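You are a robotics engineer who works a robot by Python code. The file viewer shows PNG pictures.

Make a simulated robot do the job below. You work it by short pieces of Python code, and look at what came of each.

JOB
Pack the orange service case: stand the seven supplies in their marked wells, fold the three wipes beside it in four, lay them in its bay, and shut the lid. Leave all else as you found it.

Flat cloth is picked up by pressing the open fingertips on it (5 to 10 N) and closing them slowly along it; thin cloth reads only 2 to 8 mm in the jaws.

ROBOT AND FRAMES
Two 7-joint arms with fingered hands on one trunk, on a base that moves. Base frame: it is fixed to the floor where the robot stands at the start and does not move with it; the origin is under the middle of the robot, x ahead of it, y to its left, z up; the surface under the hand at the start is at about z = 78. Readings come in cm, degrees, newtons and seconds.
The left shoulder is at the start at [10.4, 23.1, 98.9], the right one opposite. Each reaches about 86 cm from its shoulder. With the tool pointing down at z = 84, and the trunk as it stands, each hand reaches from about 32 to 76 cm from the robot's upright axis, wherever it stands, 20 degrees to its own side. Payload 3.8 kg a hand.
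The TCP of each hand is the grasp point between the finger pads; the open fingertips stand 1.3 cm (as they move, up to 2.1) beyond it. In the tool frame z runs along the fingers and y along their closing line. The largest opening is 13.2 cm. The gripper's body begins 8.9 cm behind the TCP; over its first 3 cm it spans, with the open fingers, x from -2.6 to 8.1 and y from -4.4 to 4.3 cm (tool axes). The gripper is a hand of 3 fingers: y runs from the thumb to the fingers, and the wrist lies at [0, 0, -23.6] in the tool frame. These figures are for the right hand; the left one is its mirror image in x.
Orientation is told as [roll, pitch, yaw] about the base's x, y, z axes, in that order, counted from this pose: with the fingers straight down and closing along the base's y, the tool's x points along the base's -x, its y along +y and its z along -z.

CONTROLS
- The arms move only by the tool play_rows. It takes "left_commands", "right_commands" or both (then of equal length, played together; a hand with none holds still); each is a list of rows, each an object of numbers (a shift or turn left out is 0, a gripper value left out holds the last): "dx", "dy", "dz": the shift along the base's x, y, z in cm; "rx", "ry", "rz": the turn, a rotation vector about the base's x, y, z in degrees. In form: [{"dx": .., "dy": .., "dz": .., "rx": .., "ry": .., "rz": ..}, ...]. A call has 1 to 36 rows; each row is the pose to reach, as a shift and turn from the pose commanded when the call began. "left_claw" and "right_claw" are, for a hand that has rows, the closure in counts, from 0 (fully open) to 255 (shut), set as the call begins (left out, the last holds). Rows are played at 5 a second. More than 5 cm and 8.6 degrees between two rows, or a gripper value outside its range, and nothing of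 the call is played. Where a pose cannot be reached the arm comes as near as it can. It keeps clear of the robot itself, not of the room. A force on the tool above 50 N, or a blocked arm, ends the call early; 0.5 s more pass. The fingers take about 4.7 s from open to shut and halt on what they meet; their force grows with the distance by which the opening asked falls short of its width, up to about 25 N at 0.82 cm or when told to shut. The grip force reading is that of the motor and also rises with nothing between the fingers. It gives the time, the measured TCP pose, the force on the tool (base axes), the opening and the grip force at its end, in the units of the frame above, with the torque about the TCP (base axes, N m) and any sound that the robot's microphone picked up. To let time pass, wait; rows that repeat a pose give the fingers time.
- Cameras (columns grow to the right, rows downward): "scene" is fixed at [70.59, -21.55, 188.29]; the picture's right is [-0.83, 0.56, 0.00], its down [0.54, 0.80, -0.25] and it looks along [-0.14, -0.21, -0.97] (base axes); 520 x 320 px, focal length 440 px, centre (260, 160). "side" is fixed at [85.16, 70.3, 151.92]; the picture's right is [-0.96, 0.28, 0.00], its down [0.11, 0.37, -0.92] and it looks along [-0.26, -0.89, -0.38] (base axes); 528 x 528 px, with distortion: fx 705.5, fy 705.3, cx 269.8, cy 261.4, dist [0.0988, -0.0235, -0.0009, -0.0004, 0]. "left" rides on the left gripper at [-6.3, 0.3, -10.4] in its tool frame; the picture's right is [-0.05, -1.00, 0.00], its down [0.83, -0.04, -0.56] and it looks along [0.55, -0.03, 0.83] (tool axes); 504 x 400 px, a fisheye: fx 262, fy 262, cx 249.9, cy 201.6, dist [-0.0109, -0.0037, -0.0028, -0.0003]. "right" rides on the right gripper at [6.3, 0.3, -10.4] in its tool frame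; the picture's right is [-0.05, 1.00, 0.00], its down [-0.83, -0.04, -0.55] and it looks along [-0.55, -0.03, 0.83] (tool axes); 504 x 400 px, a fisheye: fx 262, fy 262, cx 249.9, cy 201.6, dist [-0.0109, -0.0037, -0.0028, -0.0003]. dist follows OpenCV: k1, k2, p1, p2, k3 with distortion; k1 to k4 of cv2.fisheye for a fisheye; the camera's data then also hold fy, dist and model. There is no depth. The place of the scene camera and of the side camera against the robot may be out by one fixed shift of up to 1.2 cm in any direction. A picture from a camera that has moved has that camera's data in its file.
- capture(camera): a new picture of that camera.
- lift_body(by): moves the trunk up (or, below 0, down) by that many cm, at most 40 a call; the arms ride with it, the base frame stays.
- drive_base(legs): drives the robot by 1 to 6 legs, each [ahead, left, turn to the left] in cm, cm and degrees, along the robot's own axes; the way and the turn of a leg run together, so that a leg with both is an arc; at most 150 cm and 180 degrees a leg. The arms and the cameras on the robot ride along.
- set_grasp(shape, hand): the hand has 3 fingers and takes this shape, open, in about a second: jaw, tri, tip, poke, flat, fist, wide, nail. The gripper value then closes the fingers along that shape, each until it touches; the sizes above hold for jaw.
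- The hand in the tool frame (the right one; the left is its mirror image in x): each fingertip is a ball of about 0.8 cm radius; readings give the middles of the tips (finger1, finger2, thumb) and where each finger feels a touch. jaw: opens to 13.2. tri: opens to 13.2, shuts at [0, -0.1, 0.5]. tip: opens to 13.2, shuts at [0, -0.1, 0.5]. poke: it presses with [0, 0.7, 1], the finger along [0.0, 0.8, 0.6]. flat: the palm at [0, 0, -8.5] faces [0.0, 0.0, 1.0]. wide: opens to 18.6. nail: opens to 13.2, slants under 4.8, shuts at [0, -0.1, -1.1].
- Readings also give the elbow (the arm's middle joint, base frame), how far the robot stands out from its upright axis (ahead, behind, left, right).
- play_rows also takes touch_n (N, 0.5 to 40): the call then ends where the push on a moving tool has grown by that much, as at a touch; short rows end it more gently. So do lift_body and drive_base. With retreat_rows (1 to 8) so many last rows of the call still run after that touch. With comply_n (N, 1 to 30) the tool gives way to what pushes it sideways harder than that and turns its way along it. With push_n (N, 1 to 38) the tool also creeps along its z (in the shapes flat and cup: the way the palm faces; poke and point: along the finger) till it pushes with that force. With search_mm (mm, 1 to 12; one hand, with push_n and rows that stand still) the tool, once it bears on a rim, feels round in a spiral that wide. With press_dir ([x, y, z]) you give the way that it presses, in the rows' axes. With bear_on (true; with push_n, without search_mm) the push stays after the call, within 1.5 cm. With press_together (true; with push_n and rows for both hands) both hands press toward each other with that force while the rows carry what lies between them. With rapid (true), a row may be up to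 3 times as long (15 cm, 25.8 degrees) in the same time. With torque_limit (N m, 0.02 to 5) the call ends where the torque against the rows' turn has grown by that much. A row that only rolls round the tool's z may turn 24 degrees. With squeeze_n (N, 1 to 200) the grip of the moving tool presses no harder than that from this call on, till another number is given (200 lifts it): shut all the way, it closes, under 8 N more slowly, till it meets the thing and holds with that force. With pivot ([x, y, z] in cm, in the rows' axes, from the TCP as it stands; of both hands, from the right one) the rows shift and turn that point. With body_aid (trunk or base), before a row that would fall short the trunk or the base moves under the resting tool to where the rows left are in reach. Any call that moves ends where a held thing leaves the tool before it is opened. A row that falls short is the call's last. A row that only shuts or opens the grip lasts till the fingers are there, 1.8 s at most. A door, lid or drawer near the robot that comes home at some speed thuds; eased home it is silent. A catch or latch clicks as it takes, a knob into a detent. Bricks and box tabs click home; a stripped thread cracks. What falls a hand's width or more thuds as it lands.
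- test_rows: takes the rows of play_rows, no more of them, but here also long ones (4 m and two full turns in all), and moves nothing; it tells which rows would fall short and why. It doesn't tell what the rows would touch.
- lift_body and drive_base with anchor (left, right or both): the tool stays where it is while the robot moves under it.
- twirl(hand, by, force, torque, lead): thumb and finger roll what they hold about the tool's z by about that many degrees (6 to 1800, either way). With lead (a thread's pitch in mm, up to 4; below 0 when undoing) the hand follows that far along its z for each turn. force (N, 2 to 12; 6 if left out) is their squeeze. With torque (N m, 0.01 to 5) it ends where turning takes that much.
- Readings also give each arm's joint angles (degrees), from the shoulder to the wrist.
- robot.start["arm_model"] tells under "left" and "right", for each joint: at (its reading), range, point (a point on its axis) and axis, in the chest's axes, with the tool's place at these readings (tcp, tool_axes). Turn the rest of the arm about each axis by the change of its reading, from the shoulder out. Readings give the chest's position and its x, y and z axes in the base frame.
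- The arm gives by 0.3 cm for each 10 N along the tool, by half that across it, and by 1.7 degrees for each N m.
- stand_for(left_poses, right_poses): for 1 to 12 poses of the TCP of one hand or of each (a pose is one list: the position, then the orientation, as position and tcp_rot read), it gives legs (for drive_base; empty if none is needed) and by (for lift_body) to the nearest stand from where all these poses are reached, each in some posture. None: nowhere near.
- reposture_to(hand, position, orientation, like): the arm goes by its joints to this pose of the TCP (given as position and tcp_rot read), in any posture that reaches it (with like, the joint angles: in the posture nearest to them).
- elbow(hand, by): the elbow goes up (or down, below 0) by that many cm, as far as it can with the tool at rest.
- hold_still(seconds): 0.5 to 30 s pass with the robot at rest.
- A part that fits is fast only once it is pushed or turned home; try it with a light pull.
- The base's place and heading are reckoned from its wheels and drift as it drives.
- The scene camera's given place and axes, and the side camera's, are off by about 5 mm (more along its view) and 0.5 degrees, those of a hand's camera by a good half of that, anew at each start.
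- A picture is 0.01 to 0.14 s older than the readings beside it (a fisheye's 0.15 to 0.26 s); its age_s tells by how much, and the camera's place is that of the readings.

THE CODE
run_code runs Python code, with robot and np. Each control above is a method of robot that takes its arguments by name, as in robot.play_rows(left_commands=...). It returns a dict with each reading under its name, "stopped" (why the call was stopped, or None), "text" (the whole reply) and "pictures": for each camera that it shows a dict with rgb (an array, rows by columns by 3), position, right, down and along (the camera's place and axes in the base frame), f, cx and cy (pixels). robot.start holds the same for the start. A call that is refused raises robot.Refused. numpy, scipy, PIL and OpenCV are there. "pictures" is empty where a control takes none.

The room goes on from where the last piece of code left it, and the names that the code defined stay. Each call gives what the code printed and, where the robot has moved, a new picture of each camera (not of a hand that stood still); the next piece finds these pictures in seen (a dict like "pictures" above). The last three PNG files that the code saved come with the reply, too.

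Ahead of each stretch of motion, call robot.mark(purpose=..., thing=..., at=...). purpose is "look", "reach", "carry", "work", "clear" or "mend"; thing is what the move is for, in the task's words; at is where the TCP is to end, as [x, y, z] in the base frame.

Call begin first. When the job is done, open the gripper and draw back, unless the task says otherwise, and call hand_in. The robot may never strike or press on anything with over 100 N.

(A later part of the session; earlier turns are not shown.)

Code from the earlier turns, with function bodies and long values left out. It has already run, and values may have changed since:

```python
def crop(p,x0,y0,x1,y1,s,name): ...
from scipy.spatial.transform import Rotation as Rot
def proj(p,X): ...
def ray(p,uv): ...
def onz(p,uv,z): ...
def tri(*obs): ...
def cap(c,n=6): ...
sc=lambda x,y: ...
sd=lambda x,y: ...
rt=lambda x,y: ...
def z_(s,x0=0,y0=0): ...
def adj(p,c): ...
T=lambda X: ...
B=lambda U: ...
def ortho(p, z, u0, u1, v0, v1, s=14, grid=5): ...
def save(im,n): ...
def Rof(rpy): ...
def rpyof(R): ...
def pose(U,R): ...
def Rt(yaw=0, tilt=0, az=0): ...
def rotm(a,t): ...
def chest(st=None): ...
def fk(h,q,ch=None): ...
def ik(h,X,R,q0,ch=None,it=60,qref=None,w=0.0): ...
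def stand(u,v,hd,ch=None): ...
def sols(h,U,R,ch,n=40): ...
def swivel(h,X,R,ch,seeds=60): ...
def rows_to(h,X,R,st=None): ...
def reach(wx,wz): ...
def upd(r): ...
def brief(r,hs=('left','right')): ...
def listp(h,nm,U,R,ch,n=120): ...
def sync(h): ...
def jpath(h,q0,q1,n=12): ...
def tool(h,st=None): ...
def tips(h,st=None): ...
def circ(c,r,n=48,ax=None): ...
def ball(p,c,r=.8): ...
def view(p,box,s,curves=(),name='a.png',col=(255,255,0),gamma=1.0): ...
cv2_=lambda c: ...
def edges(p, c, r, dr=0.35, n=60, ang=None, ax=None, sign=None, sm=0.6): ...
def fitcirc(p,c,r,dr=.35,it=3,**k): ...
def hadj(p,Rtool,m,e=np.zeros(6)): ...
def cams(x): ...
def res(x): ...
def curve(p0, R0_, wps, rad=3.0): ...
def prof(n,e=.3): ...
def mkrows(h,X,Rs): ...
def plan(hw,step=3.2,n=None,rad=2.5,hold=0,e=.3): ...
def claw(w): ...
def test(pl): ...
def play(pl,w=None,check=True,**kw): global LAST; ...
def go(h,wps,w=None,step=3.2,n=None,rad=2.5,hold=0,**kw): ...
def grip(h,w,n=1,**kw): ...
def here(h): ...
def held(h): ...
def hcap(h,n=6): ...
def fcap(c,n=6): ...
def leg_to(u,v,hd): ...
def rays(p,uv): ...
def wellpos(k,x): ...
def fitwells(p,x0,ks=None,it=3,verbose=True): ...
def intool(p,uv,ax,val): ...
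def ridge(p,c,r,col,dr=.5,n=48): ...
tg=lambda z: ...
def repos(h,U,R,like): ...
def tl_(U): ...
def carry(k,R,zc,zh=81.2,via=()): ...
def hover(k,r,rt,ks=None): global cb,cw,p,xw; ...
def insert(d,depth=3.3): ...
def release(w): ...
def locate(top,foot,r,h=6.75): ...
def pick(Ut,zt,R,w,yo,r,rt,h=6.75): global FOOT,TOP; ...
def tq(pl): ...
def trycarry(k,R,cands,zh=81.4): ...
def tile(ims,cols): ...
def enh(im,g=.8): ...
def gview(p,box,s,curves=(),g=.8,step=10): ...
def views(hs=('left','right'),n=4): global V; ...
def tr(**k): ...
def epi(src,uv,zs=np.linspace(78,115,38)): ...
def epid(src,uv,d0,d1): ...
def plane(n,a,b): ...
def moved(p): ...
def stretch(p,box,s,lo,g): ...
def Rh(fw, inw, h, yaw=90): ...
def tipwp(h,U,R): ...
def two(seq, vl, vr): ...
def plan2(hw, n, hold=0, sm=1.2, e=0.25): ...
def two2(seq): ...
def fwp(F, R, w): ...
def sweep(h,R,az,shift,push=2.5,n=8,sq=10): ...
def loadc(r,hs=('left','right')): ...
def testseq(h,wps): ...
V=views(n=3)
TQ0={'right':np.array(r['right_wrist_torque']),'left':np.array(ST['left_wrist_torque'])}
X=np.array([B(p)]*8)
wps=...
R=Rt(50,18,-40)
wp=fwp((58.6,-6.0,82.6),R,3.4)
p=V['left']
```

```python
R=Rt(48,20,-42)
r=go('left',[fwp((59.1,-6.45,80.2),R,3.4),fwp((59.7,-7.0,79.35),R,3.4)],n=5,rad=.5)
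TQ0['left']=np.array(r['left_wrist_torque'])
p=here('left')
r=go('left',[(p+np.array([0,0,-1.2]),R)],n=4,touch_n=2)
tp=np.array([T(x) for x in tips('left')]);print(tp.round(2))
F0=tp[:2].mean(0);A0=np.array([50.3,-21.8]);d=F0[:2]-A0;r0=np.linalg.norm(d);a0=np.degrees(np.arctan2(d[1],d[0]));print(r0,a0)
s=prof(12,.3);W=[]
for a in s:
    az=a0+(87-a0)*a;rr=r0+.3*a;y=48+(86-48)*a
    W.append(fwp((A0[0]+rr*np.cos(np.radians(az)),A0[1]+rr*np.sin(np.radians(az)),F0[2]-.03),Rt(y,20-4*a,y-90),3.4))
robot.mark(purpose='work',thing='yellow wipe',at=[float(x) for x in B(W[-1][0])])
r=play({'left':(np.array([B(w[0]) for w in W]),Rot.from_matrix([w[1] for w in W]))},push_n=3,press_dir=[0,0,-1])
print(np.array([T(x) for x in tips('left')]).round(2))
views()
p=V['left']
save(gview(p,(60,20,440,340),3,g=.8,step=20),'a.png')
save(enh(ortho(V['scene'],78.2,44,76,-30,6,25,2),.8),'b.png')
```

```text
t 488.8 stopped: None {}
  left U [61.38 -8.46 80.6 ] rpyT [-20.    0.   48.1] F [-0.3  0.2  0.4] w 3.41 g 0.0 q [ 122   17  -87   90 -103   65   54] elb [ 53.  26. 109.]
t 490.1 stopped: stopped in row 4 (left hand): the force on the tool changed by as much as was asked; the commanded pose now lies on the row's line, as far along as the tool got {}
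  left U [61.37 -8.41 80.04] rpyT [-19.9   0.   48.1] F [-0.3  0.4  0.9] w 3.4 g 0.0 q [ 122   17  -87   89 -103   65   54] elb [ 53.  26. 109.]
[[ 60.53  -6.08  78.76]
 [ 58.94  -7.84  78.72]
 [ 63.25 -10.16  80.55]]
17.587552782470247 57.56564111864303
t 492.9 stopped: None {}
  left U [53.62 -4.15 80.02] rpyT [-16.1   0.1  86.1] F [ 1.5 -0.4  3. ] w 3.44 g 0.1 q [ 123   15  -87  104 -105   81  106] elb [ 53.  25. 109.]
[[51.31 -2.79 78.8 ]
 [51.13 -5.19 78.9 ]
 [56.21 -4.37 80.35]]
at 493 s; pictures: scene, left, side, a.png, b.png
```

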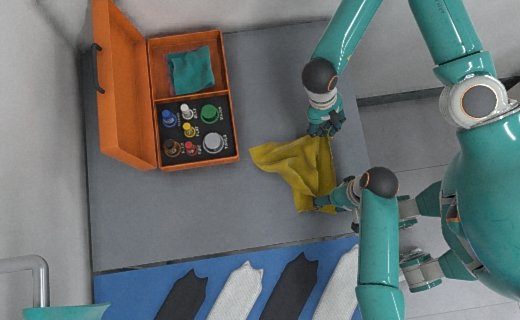

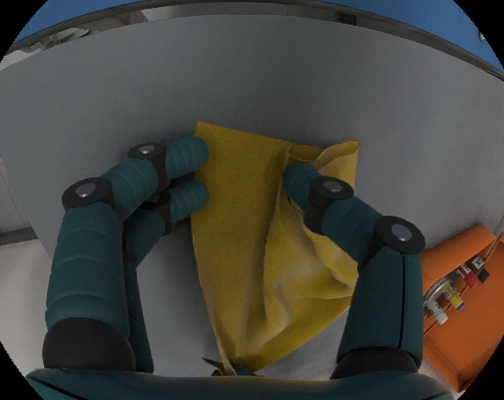

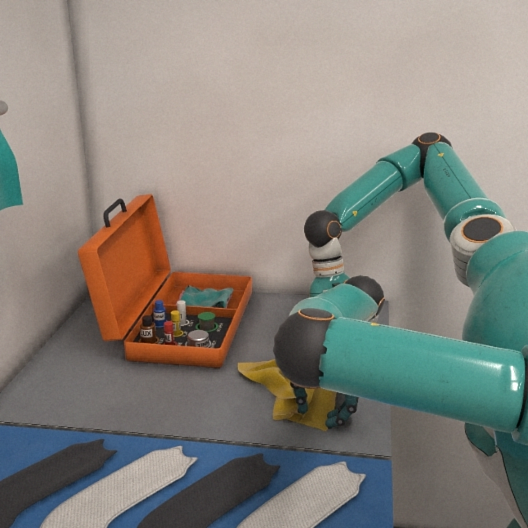

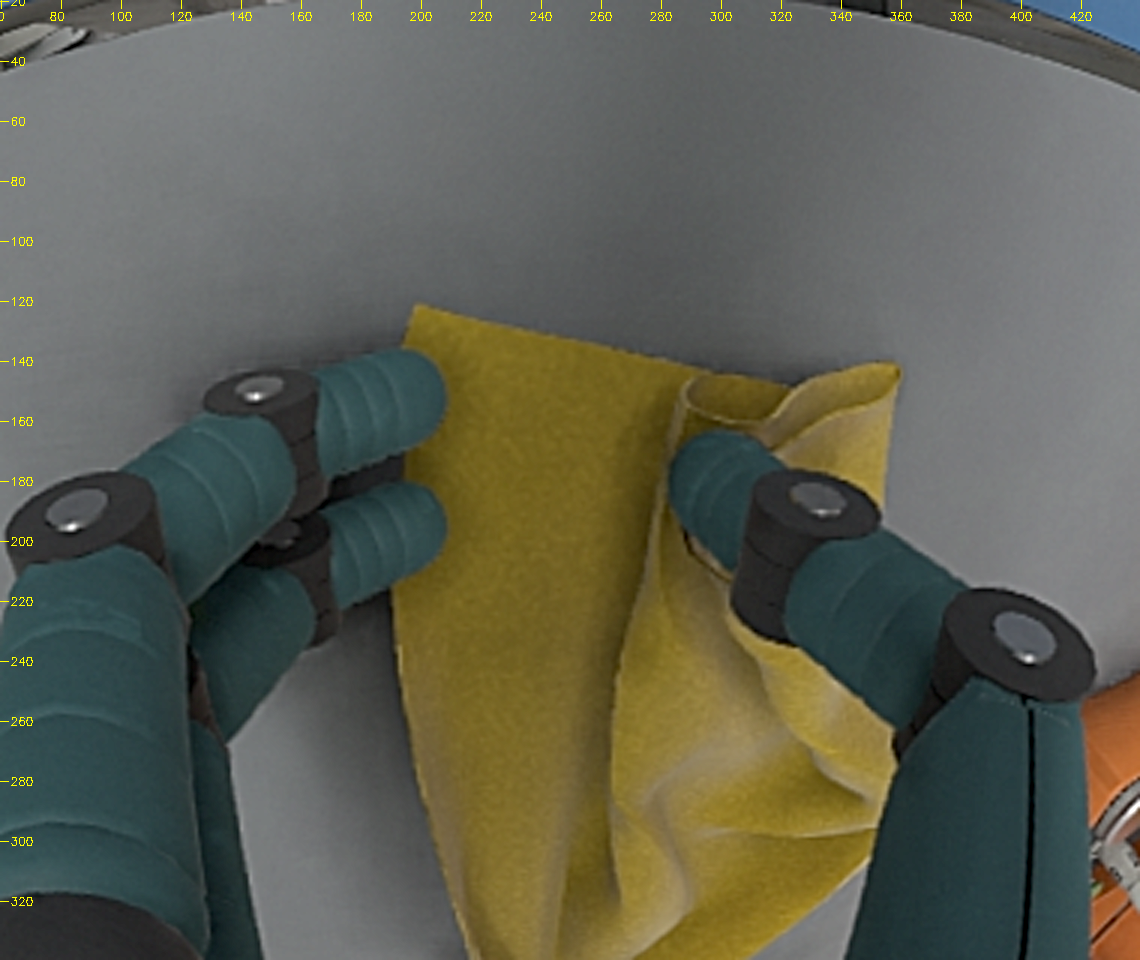

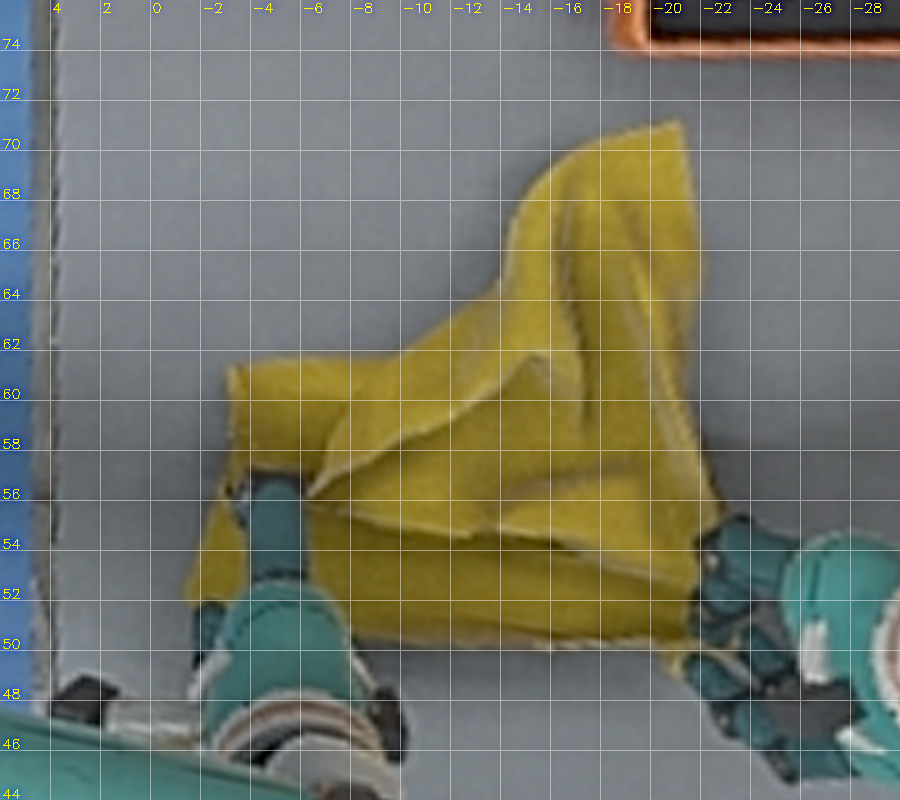

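```python
F0=np.array([T(x) for x in tips('left')])[:2].mean(0)
W=[]
n=9
for a in prof(n,.3):
    lean=16+14*min(1,a*2.5);w=3.4-1.4*min(1,a*1.5)
    W.append(fwp((F0[0]-3.6*a,F0[1]-.2*a,F0[2]-.03),Rt(86+6*a,lean,-4+6*a),w))
r=play({'left':(np.array([B(w[0]) for w in W]),Rot.from_matrix([w[1] for w in W]))},{'left':2.4},push_n=3,press_dir=[0,0,-1])
print(np.array([T(x) for x in tips('left')]).round(2))
views(('left',))
p=V['left']
save(gview(p,(60,20,440,340),3,g=.8,step=20),'a.png')
save(enh(ortho(V['scene'],78.2,42,76,-30,6,25,2),.8),'b.png')
```

```text
t 495.2 stopped: None {}
  left U [48.92 -4.18 80.02] rpyT [-30.2   0.1  91.5] F [ 2.8 -0.1  5.1] w 2.35 g 0.2 q [ 126    7  -91  114 -116   92  131] elb [ 51.  20. 109.]
[[47.47 -3.01 78.64]
 [47.66 -5.43 78.68]
 [50.94 -4.14 80.69]]
at 495 s; pictures: scene, left, side, a.png, b.png
```

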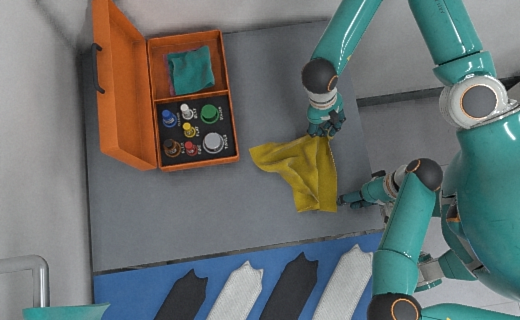

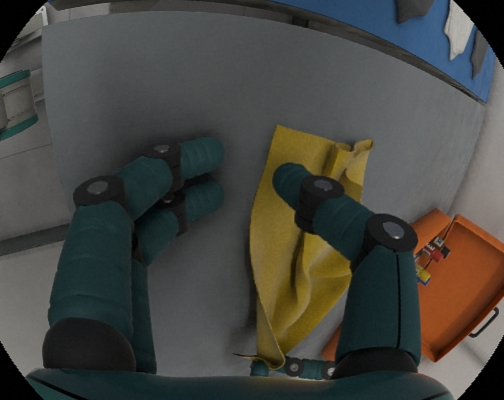

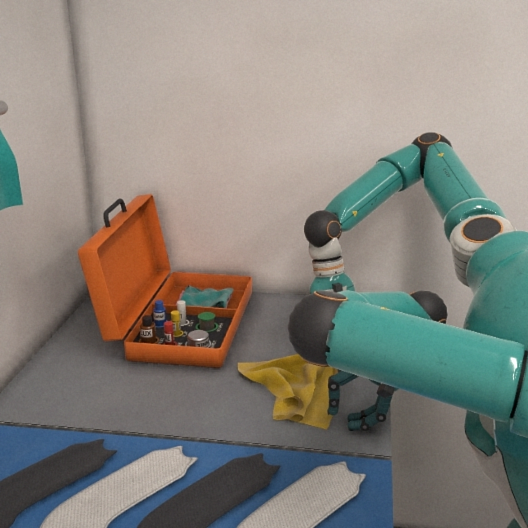

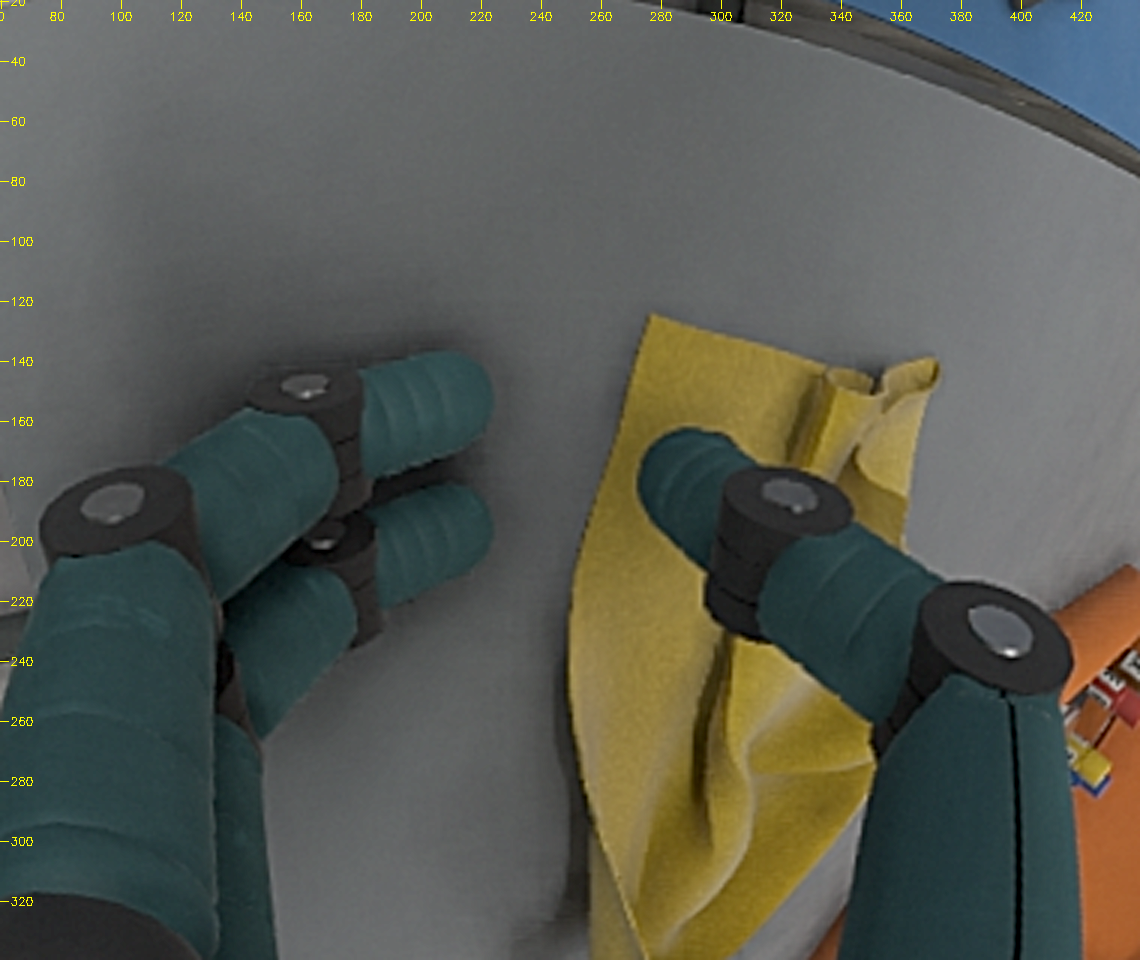

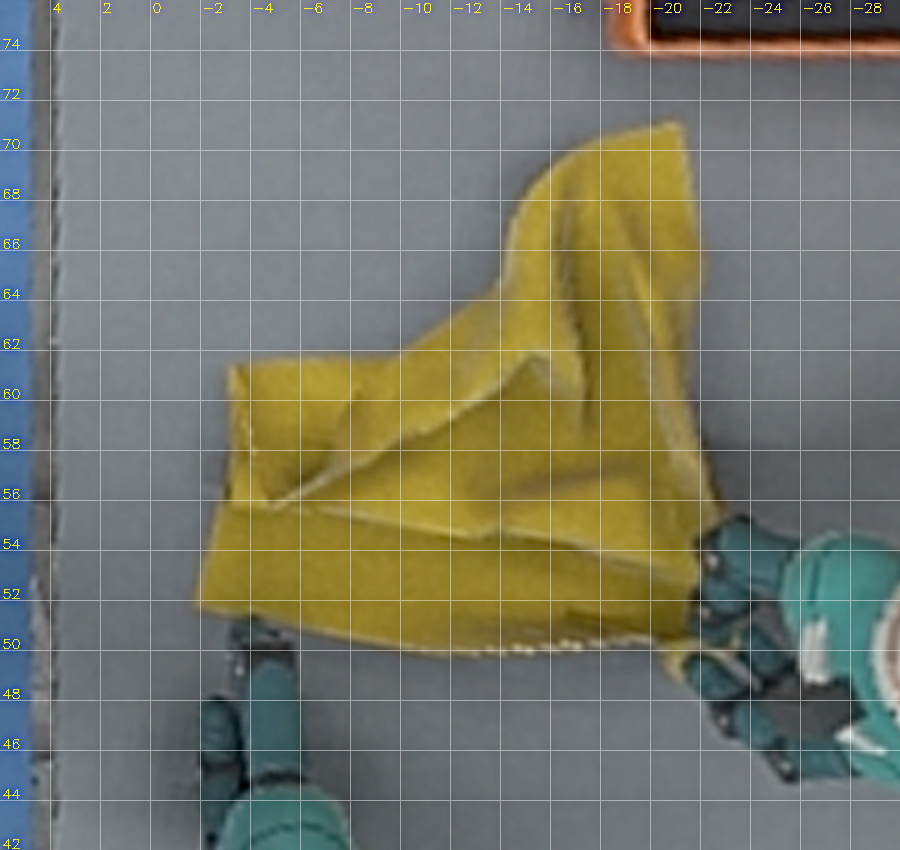

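```python
p=V['left']
for uv in [(277,124.5),(268,160),(258,193),(334,143),(328,165)]:
    print(uv,T(onz(p,uv,78.0)).round(2),T(onz(p,uv,79.0)).round(2))
```

```text
(277, 124.5) [51.9  -2.22 78.  ] [51.14 -1.87 79.  ]
(268, 160) [51.58 -4.31 78.  ] [50.84 -3.76 79.  ]
(258, 193) [51.13 -6.4  78.  ] [50.44 -5.67 79.  ]
(334, 143) [56.96 -3.79 78.  ] [55.74 -3.29 79.  ]
(328, 165) [56.84 -5.45 78.  ] [55.63 -4.8  79.  ]
at 495 s; pictures: none, as the robot has not moved
```

```python
R=Rt(80,4,170)
w1=fwp((48.2,-4.3,79.6),Rt(86,12,0),3.0);w2=fwp((49.0,-4.4,79.35),R,3.4);w3=fwp((52.15,-4.9,79.27),R,3.4)
robot.mark(purpose='reach',thing='yellow wipe',at=[float(x) for x in B(w3[0])])
r=go('left',[w1,w2,w3],w=3.4,n=12,rad=.5)
print(np.array([T(x) for x in tips('left')]).round(2))
TQ0['left']=np.array(r['left_wrist_torque'])
views(('left',))
p=V['left']
save(gview(p,(100,60,400,300),4,g=.8,step=20),'a.png')
save(enh(ortho(p,78.0,48,62,-12,2,50,1),.8),'b.png')
```

```text
t 498.5 stopped: None {}
  left U [54.55 -5.32 79.5 ] rpyT [ 4.3 -0.1 80.3] F [-0.6  0.7  1.4] w 3.34 g 0.1 q [117  12 -80  82 -88  86  78] elb [ 52.  24. 106.]
[[52.17 -3.71 79.16]
 [51.84 -6.11 79.16]
 [57.05 -5.74 78.94]]
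at 498 s; pictures: scene, left, side, a.png, b.png
```

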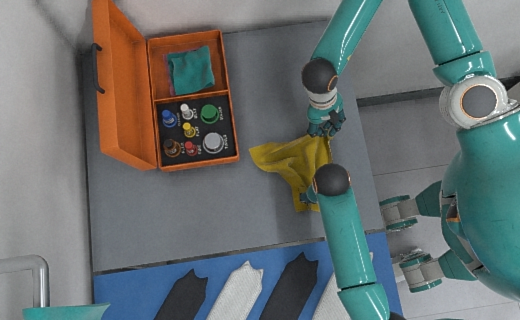

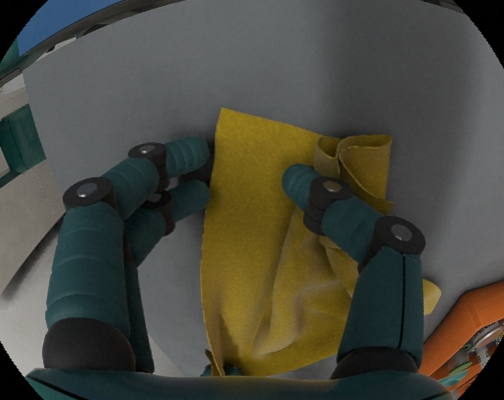

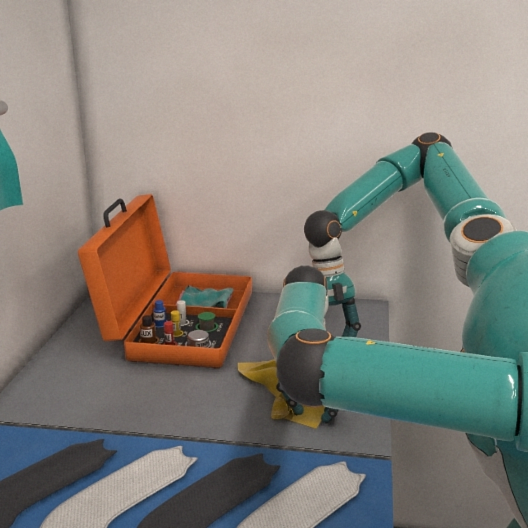

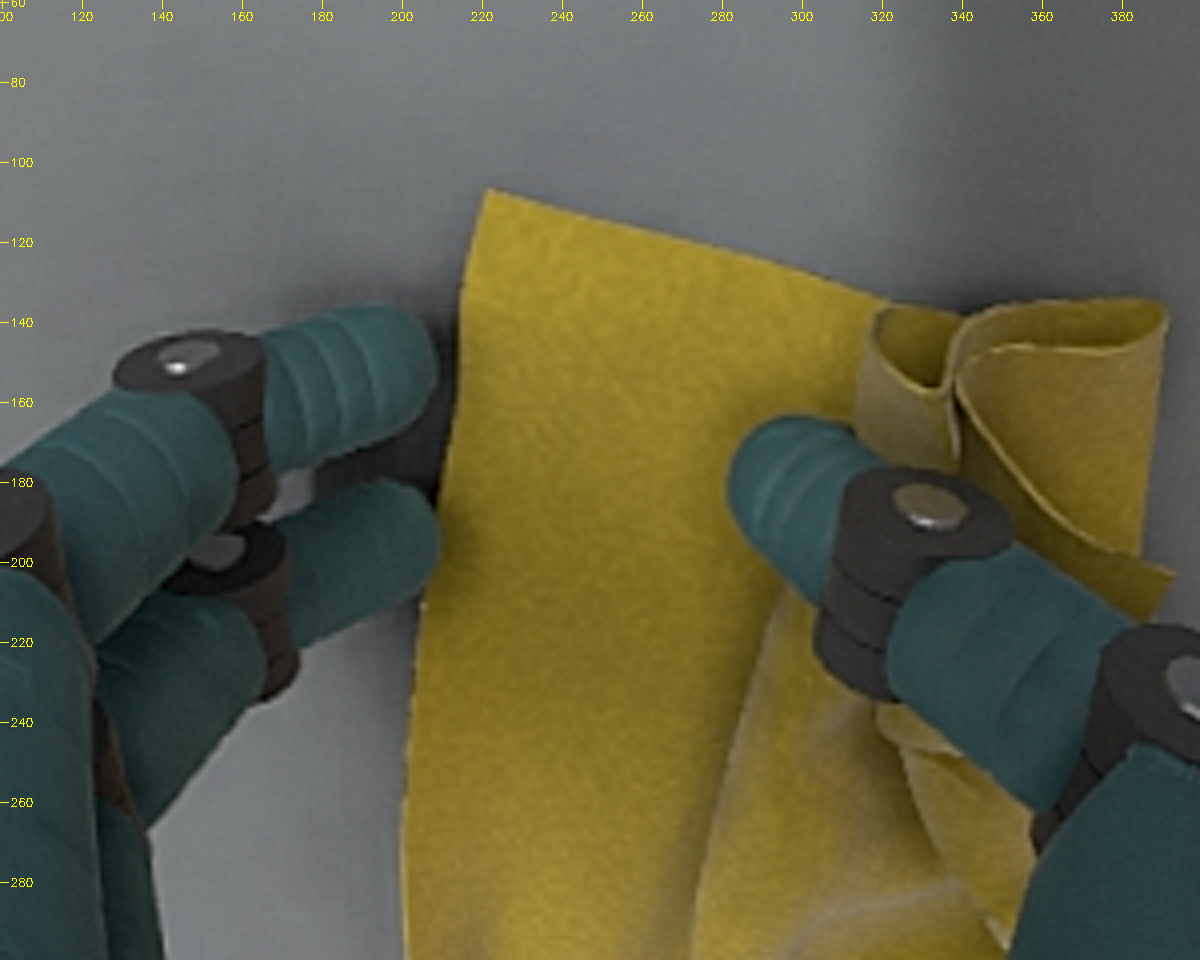

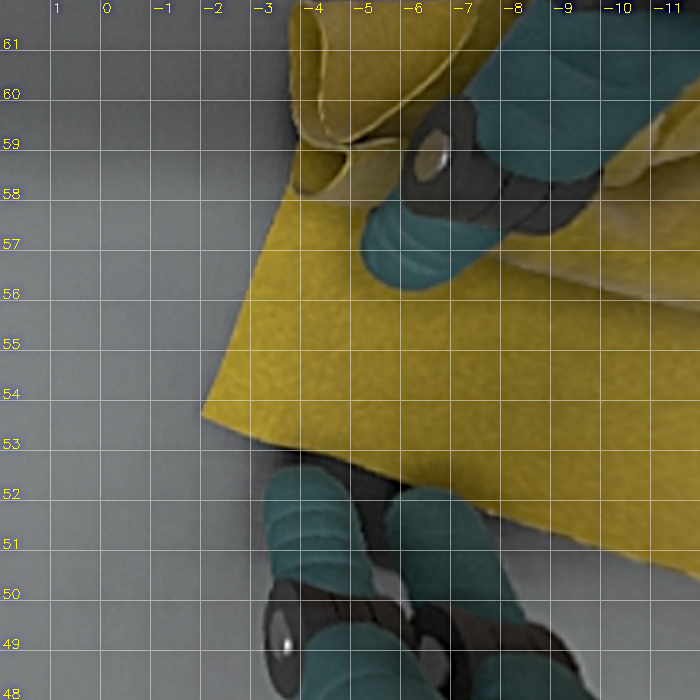

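```python
R=Rt(80,0.7,170)
th=T(tips('left')[2])
U=np.array([th[0],th[1],78.84])-T(R@[0,-2.55,.4]);print(U)
r=go('left',[(U,R)],n=3)
r=grip('left',3.4,n=3,push_n=4.0,bear_on=True)
loadc(r,('left',))
```

```text
[54.54 -5.3  79.27]
t 499.5 stopped: None {}
  left U [54.44 -5.29 79.26] rpyT [ 0.5 -0.1 80. ] F [-0.4  0.8  4.9] w 3.41 g 0.1 q [118  12 -81  86 -91  84  82] elb [ 52.  24. 106.]
t 500.2 stopped: None {}
  left U [54.41 -5.28 79.3 ] rpyT [ 0.5 -0.1 80. ] F [-0.7  0.8  3.3] w 3.35 g 0.0 q [118  12 -81  86 -91  84  82] elb [ 52.  24. 106.]
left load centre du,dv 1.0 0.8 3.3 [78.73 78.79 78.91]
at 500 s; pictures: scene, left, side
```

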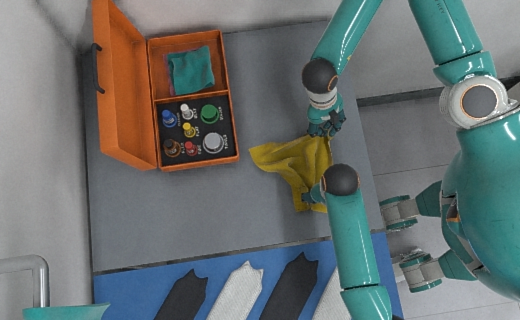

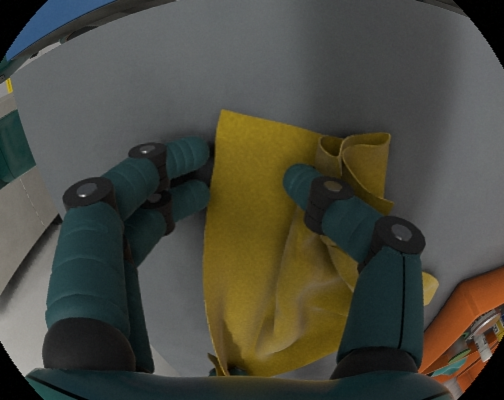

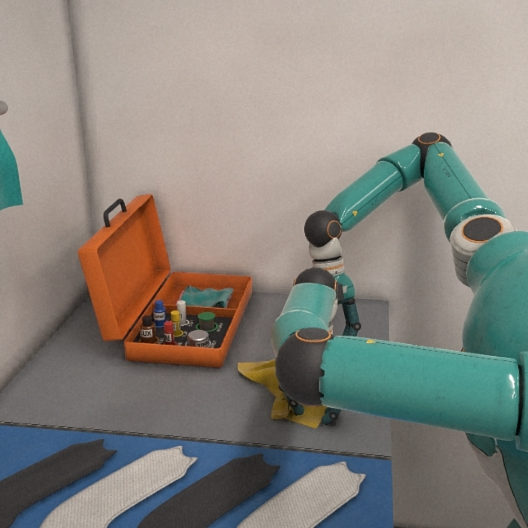

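```python
R=Rt(80,0.4,-10);p=here('left');dd=np.array([np.cos(np.radians(-10)),np.sin(np.radians(-10)),0])
ss=np.r_[np.linspace(1/7,1,7),1,1]
X=np.array([B(p+dd*1.3*s) for s in ss])
r=play({'left':(X,Rot.from_matrix([R]*len(X)))},{'left':0},check=False,push_n=4.2,squeeze_n=13)
print(np.array([T(x) for x in tips('left')]).round(2))
views(('left',))
p=V['left']
save(gview(p,(100,60,400,300),4,g=.8,step=20),'a.png')
```

```text
t 502.4 stopped: None {}
  left U [55.64 -5.53 79.42] rpyT [ 0.1  0.  80. ] F [-2.1 -0.3  3.3] w 0.0 g 13.0 q [118  12 -81  84 -91  84  79] elb [ 52.  24. 106.]
[[54.95 -4.19 78.81]
 [54.78 -6.53 78.73]
 [56.33 -5.64 78.96]]
at 502 s; pictures: scene, left, side, a.png
```

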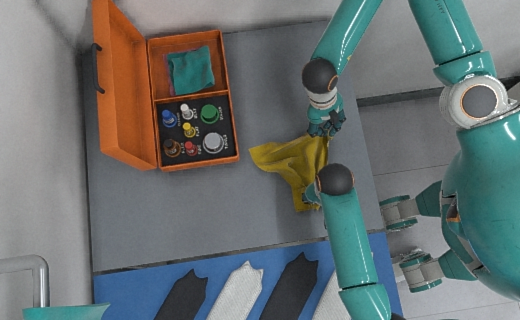

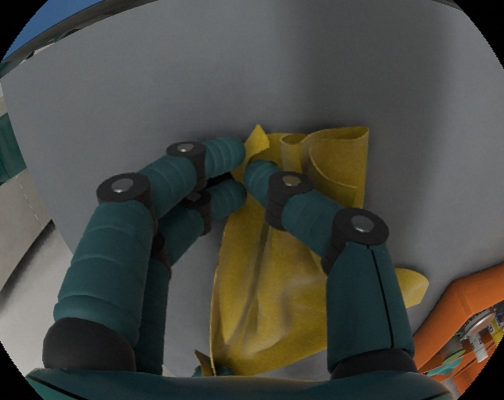

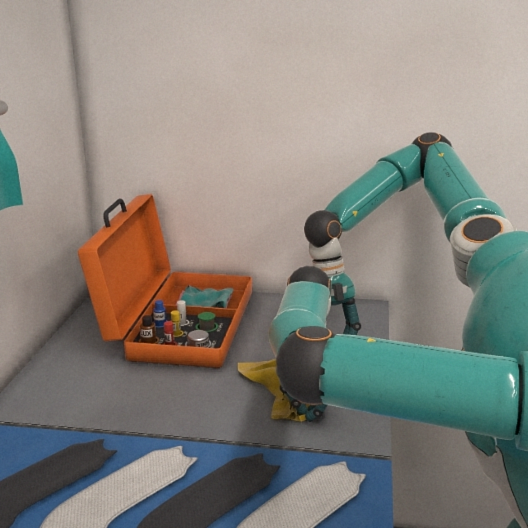

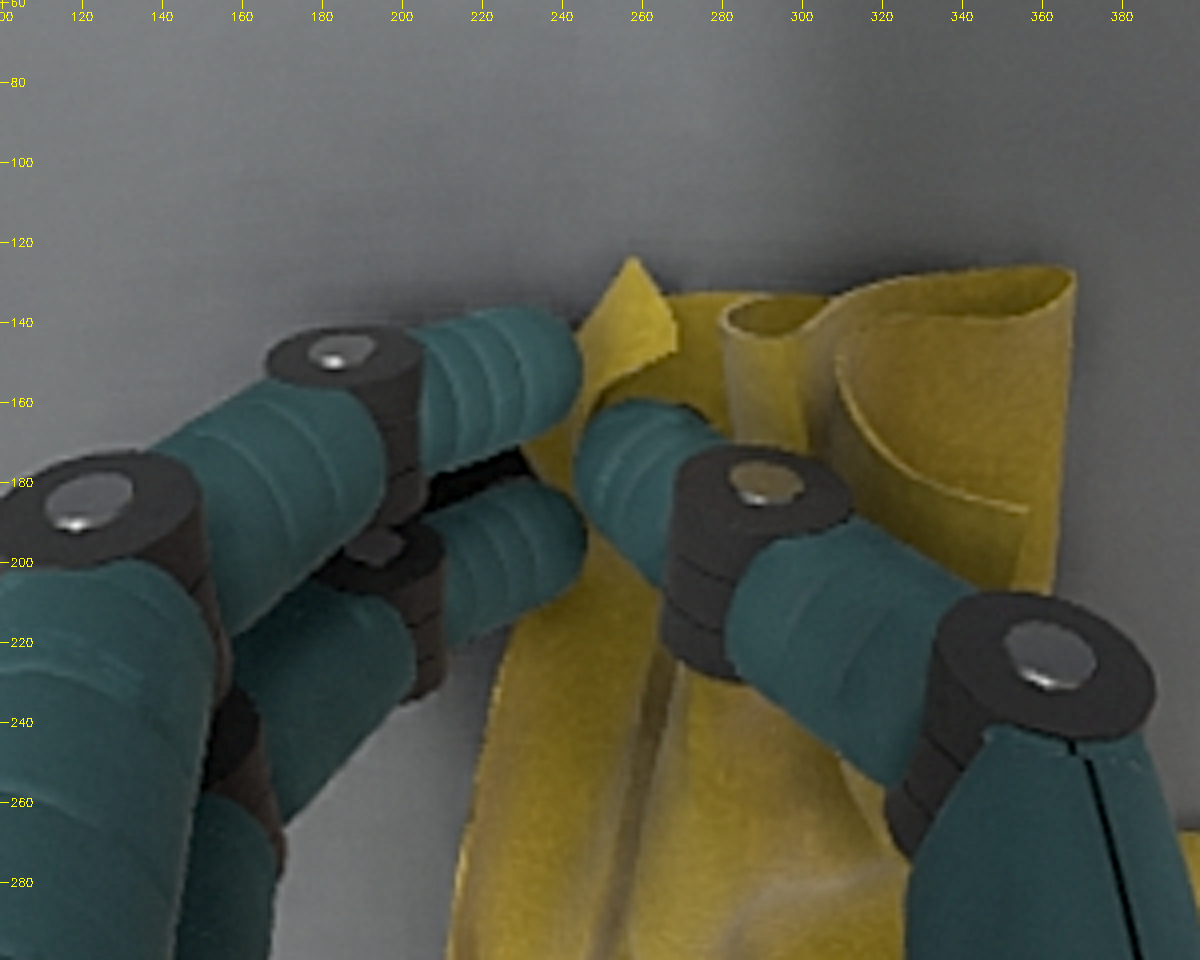

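```python
robot.mark(purpose='work',thing='yellow wipe',at=[float(x) for x in B((56,-5,84))])
r=go('left',[((55.8,-5.5,81),Rt(80,0,0)),((56,-5.0,84),Rt(84,4,-90))],n=5)
print(np.array([T(x) for x in tips('left')]).round(2))
views(('left',))
p=V['left']
save(gview(p,(100,60,400,300),4,g=.8,step=20),'a.png')
save(gview(V['side'],(230,340,370,440),7,g=.9),'b.png')
```

```text
t 503.8 stopped: None {}
  left U [56.04 -5.05 83.95] rpyT [-0.5  3.9 84.1] F [-0.8 -2.5  0. ] w 0.0 g 12.8 q [120  17 -76  88 -89  85  84] elb [ 53.  26. 108.]
[[55.55 -3.85 83.26]
 [55.97 -6.29 83.61]
 [56.41 -5.07 83.45]]
at 504 s; pictures: scene, left, side, a.png, b.png
```

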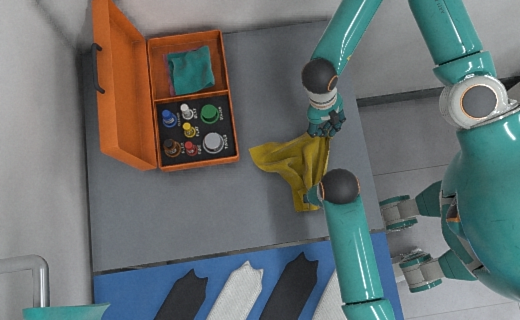

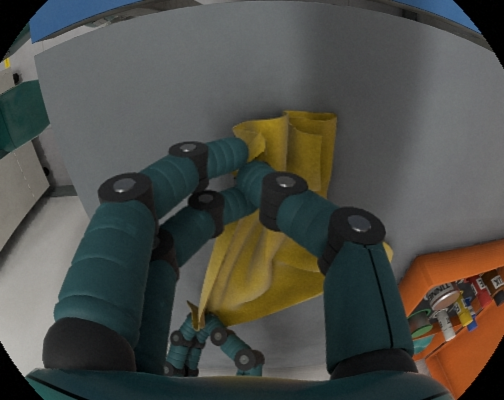

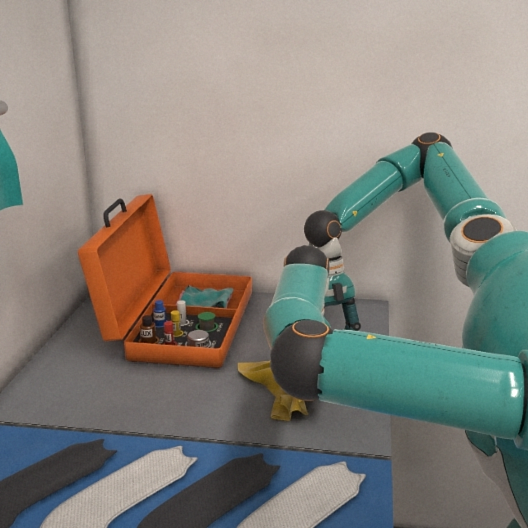

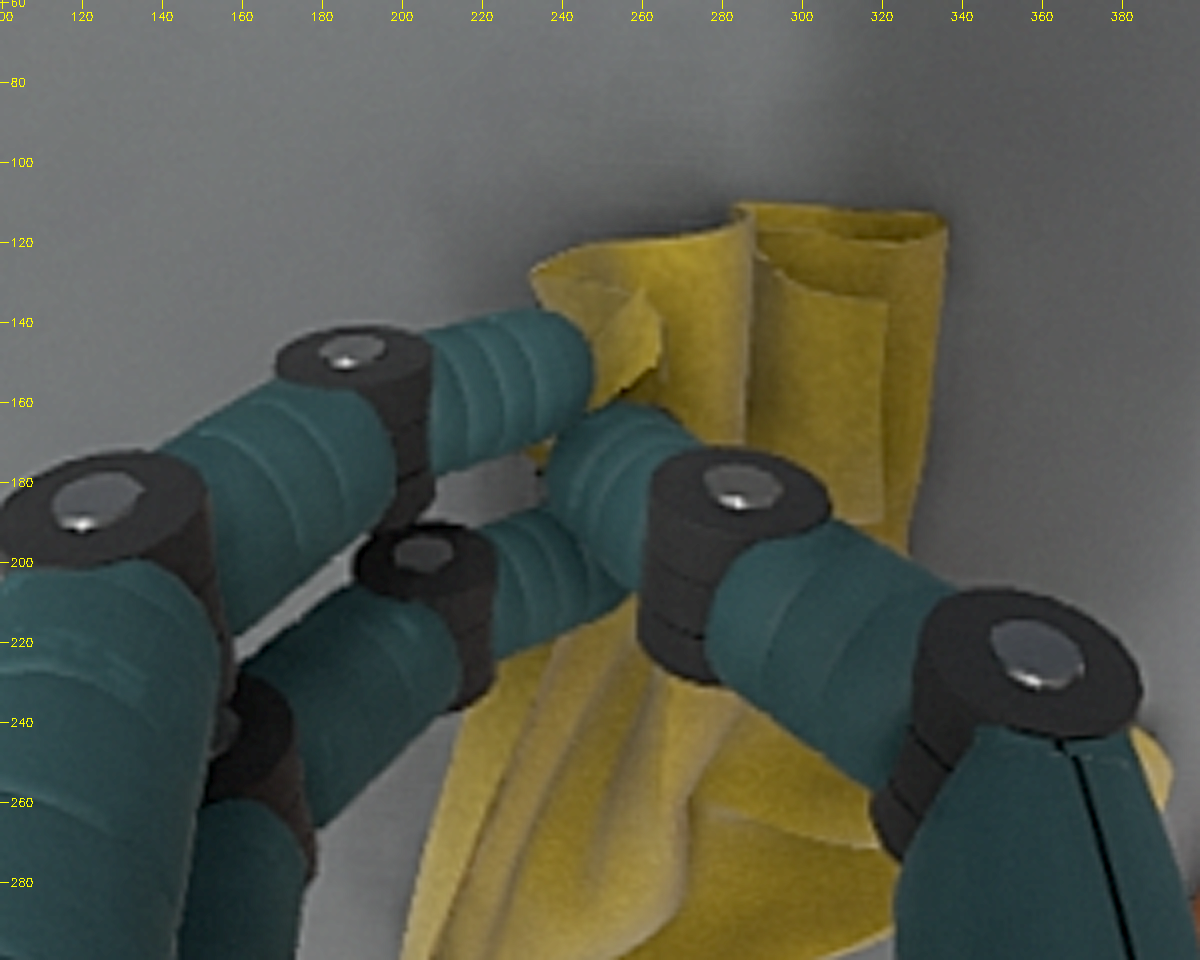

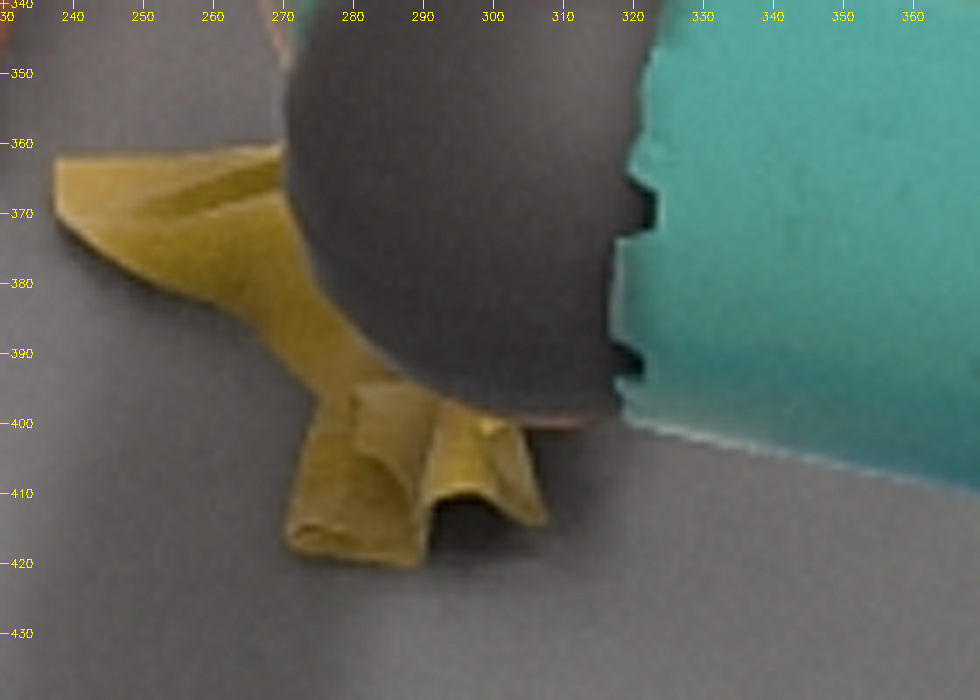

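```python
print(np.array([T(x) for x in tips('right')]).round(2))
views()
save(gview(V['right'],(60,60,400,340),3,g=.8,step=20),'a.png')
save(gview(V['left'],(160,260,300,380),8,g=.8,step=20),'b.png')
```

```text
[[ 50.43 -22.92  82.19]
 [ 49.47 -20.79  82.83]
 [ 51.1  -21.38  82.6 ]]
at 504 s; pictures: a.png, b.png
```

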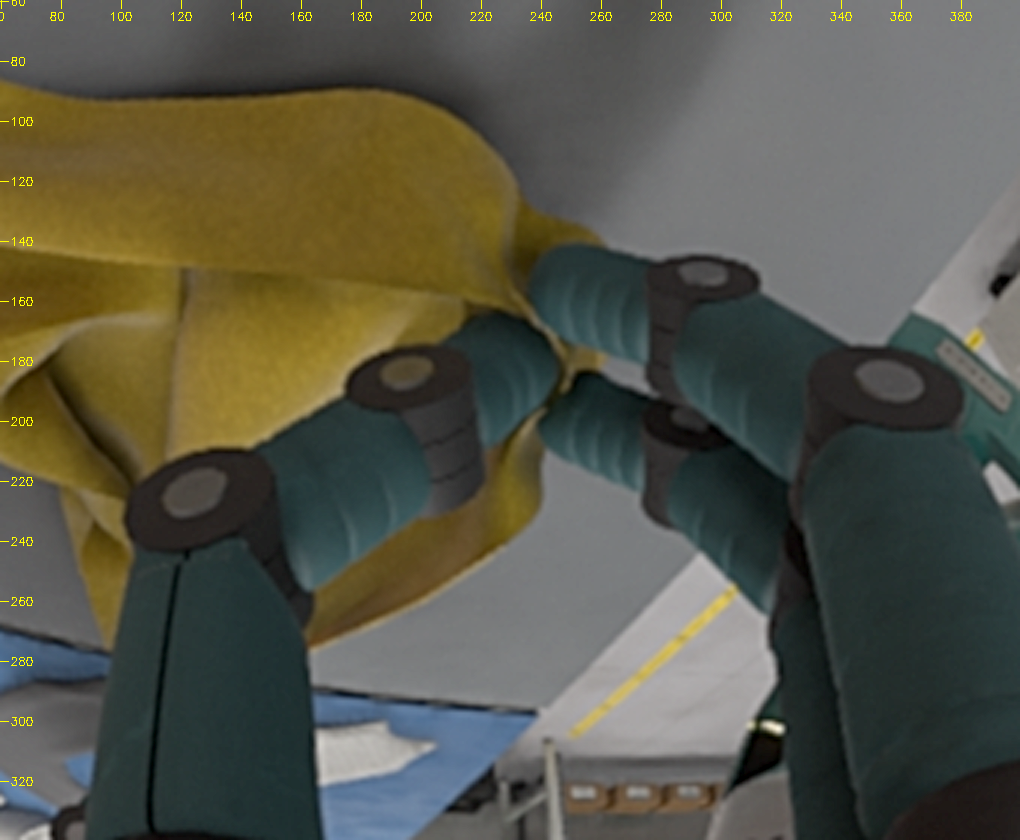

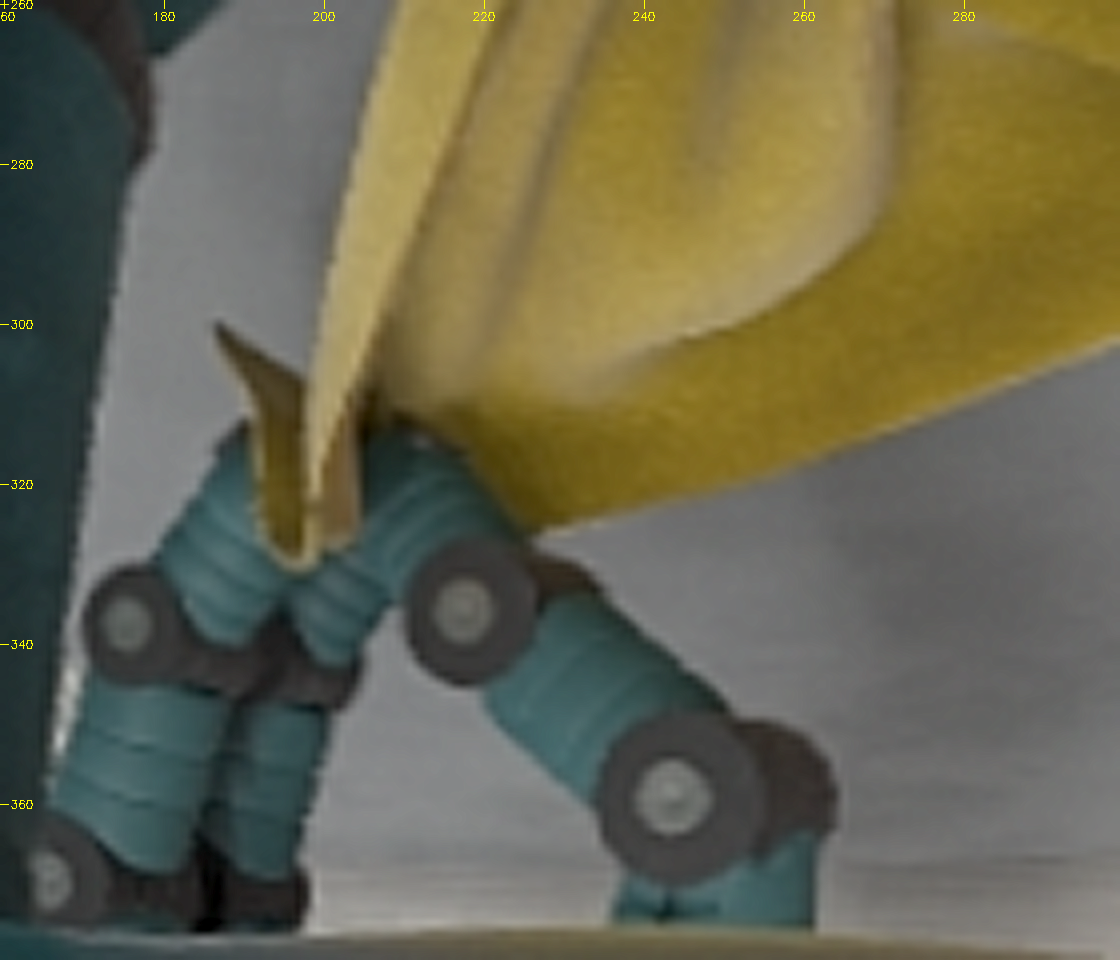

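```python
seq=[((57.5,-4.6,88),(2,6),(53.5,-21.3,87),(-4,14)),
     ((61,-3.4,96),(5,8),(59.5,-20.5,94.3),(3,20)),
     ((65,-2.6,104.5),(8,10),(65,-19.9,102.5),(8,24))]
for a,b,c,d in seq: print(np.linalg.norm(np.array(a)-c).round(2))
hw=two2(seq)
robot.mark(purpose='work',thing='yellow wipe',at=[float(x) for x in B(hw['right'][-1][0])])
r=play(plan2(hw,15))
views()
save(tile([gview(V['left'],(100,40,420,380),2,g=.8,step=20),gview(V['right'],(100,40,420,380),2,g=.8,step=20)],2),'a.png')
save(gview(V['side'],(170,200,370,440),4,g=.9),'b.png')
save(gview(V['scene'],(220,100,360,240),6,g=.9),'c.png')
```

```text
17.2
17.25
17.42
t 507.3 stopped: None {}
  left U [ 65.05  -2.54 104.9 ] rpyT [-7.9  9.4 89.4] F [-0.2 -0.2  0. ] w 0.0 g 13.1 q [136  24 -64  71 -81  95  73] elb [ 51.  28. 119.]
  right U [ 65.06 -20.08 102.97] rpyT [ -8.2 -23.8  91.7] F [-0.3  0.1  0.1] w 0.0 g 13.2 q [112 107 -64 108 -55  82  39] elb [ 38. -45. 117.]
at 508 s; pictures: scene, right, left, side, a.png, b.png, c.png
```

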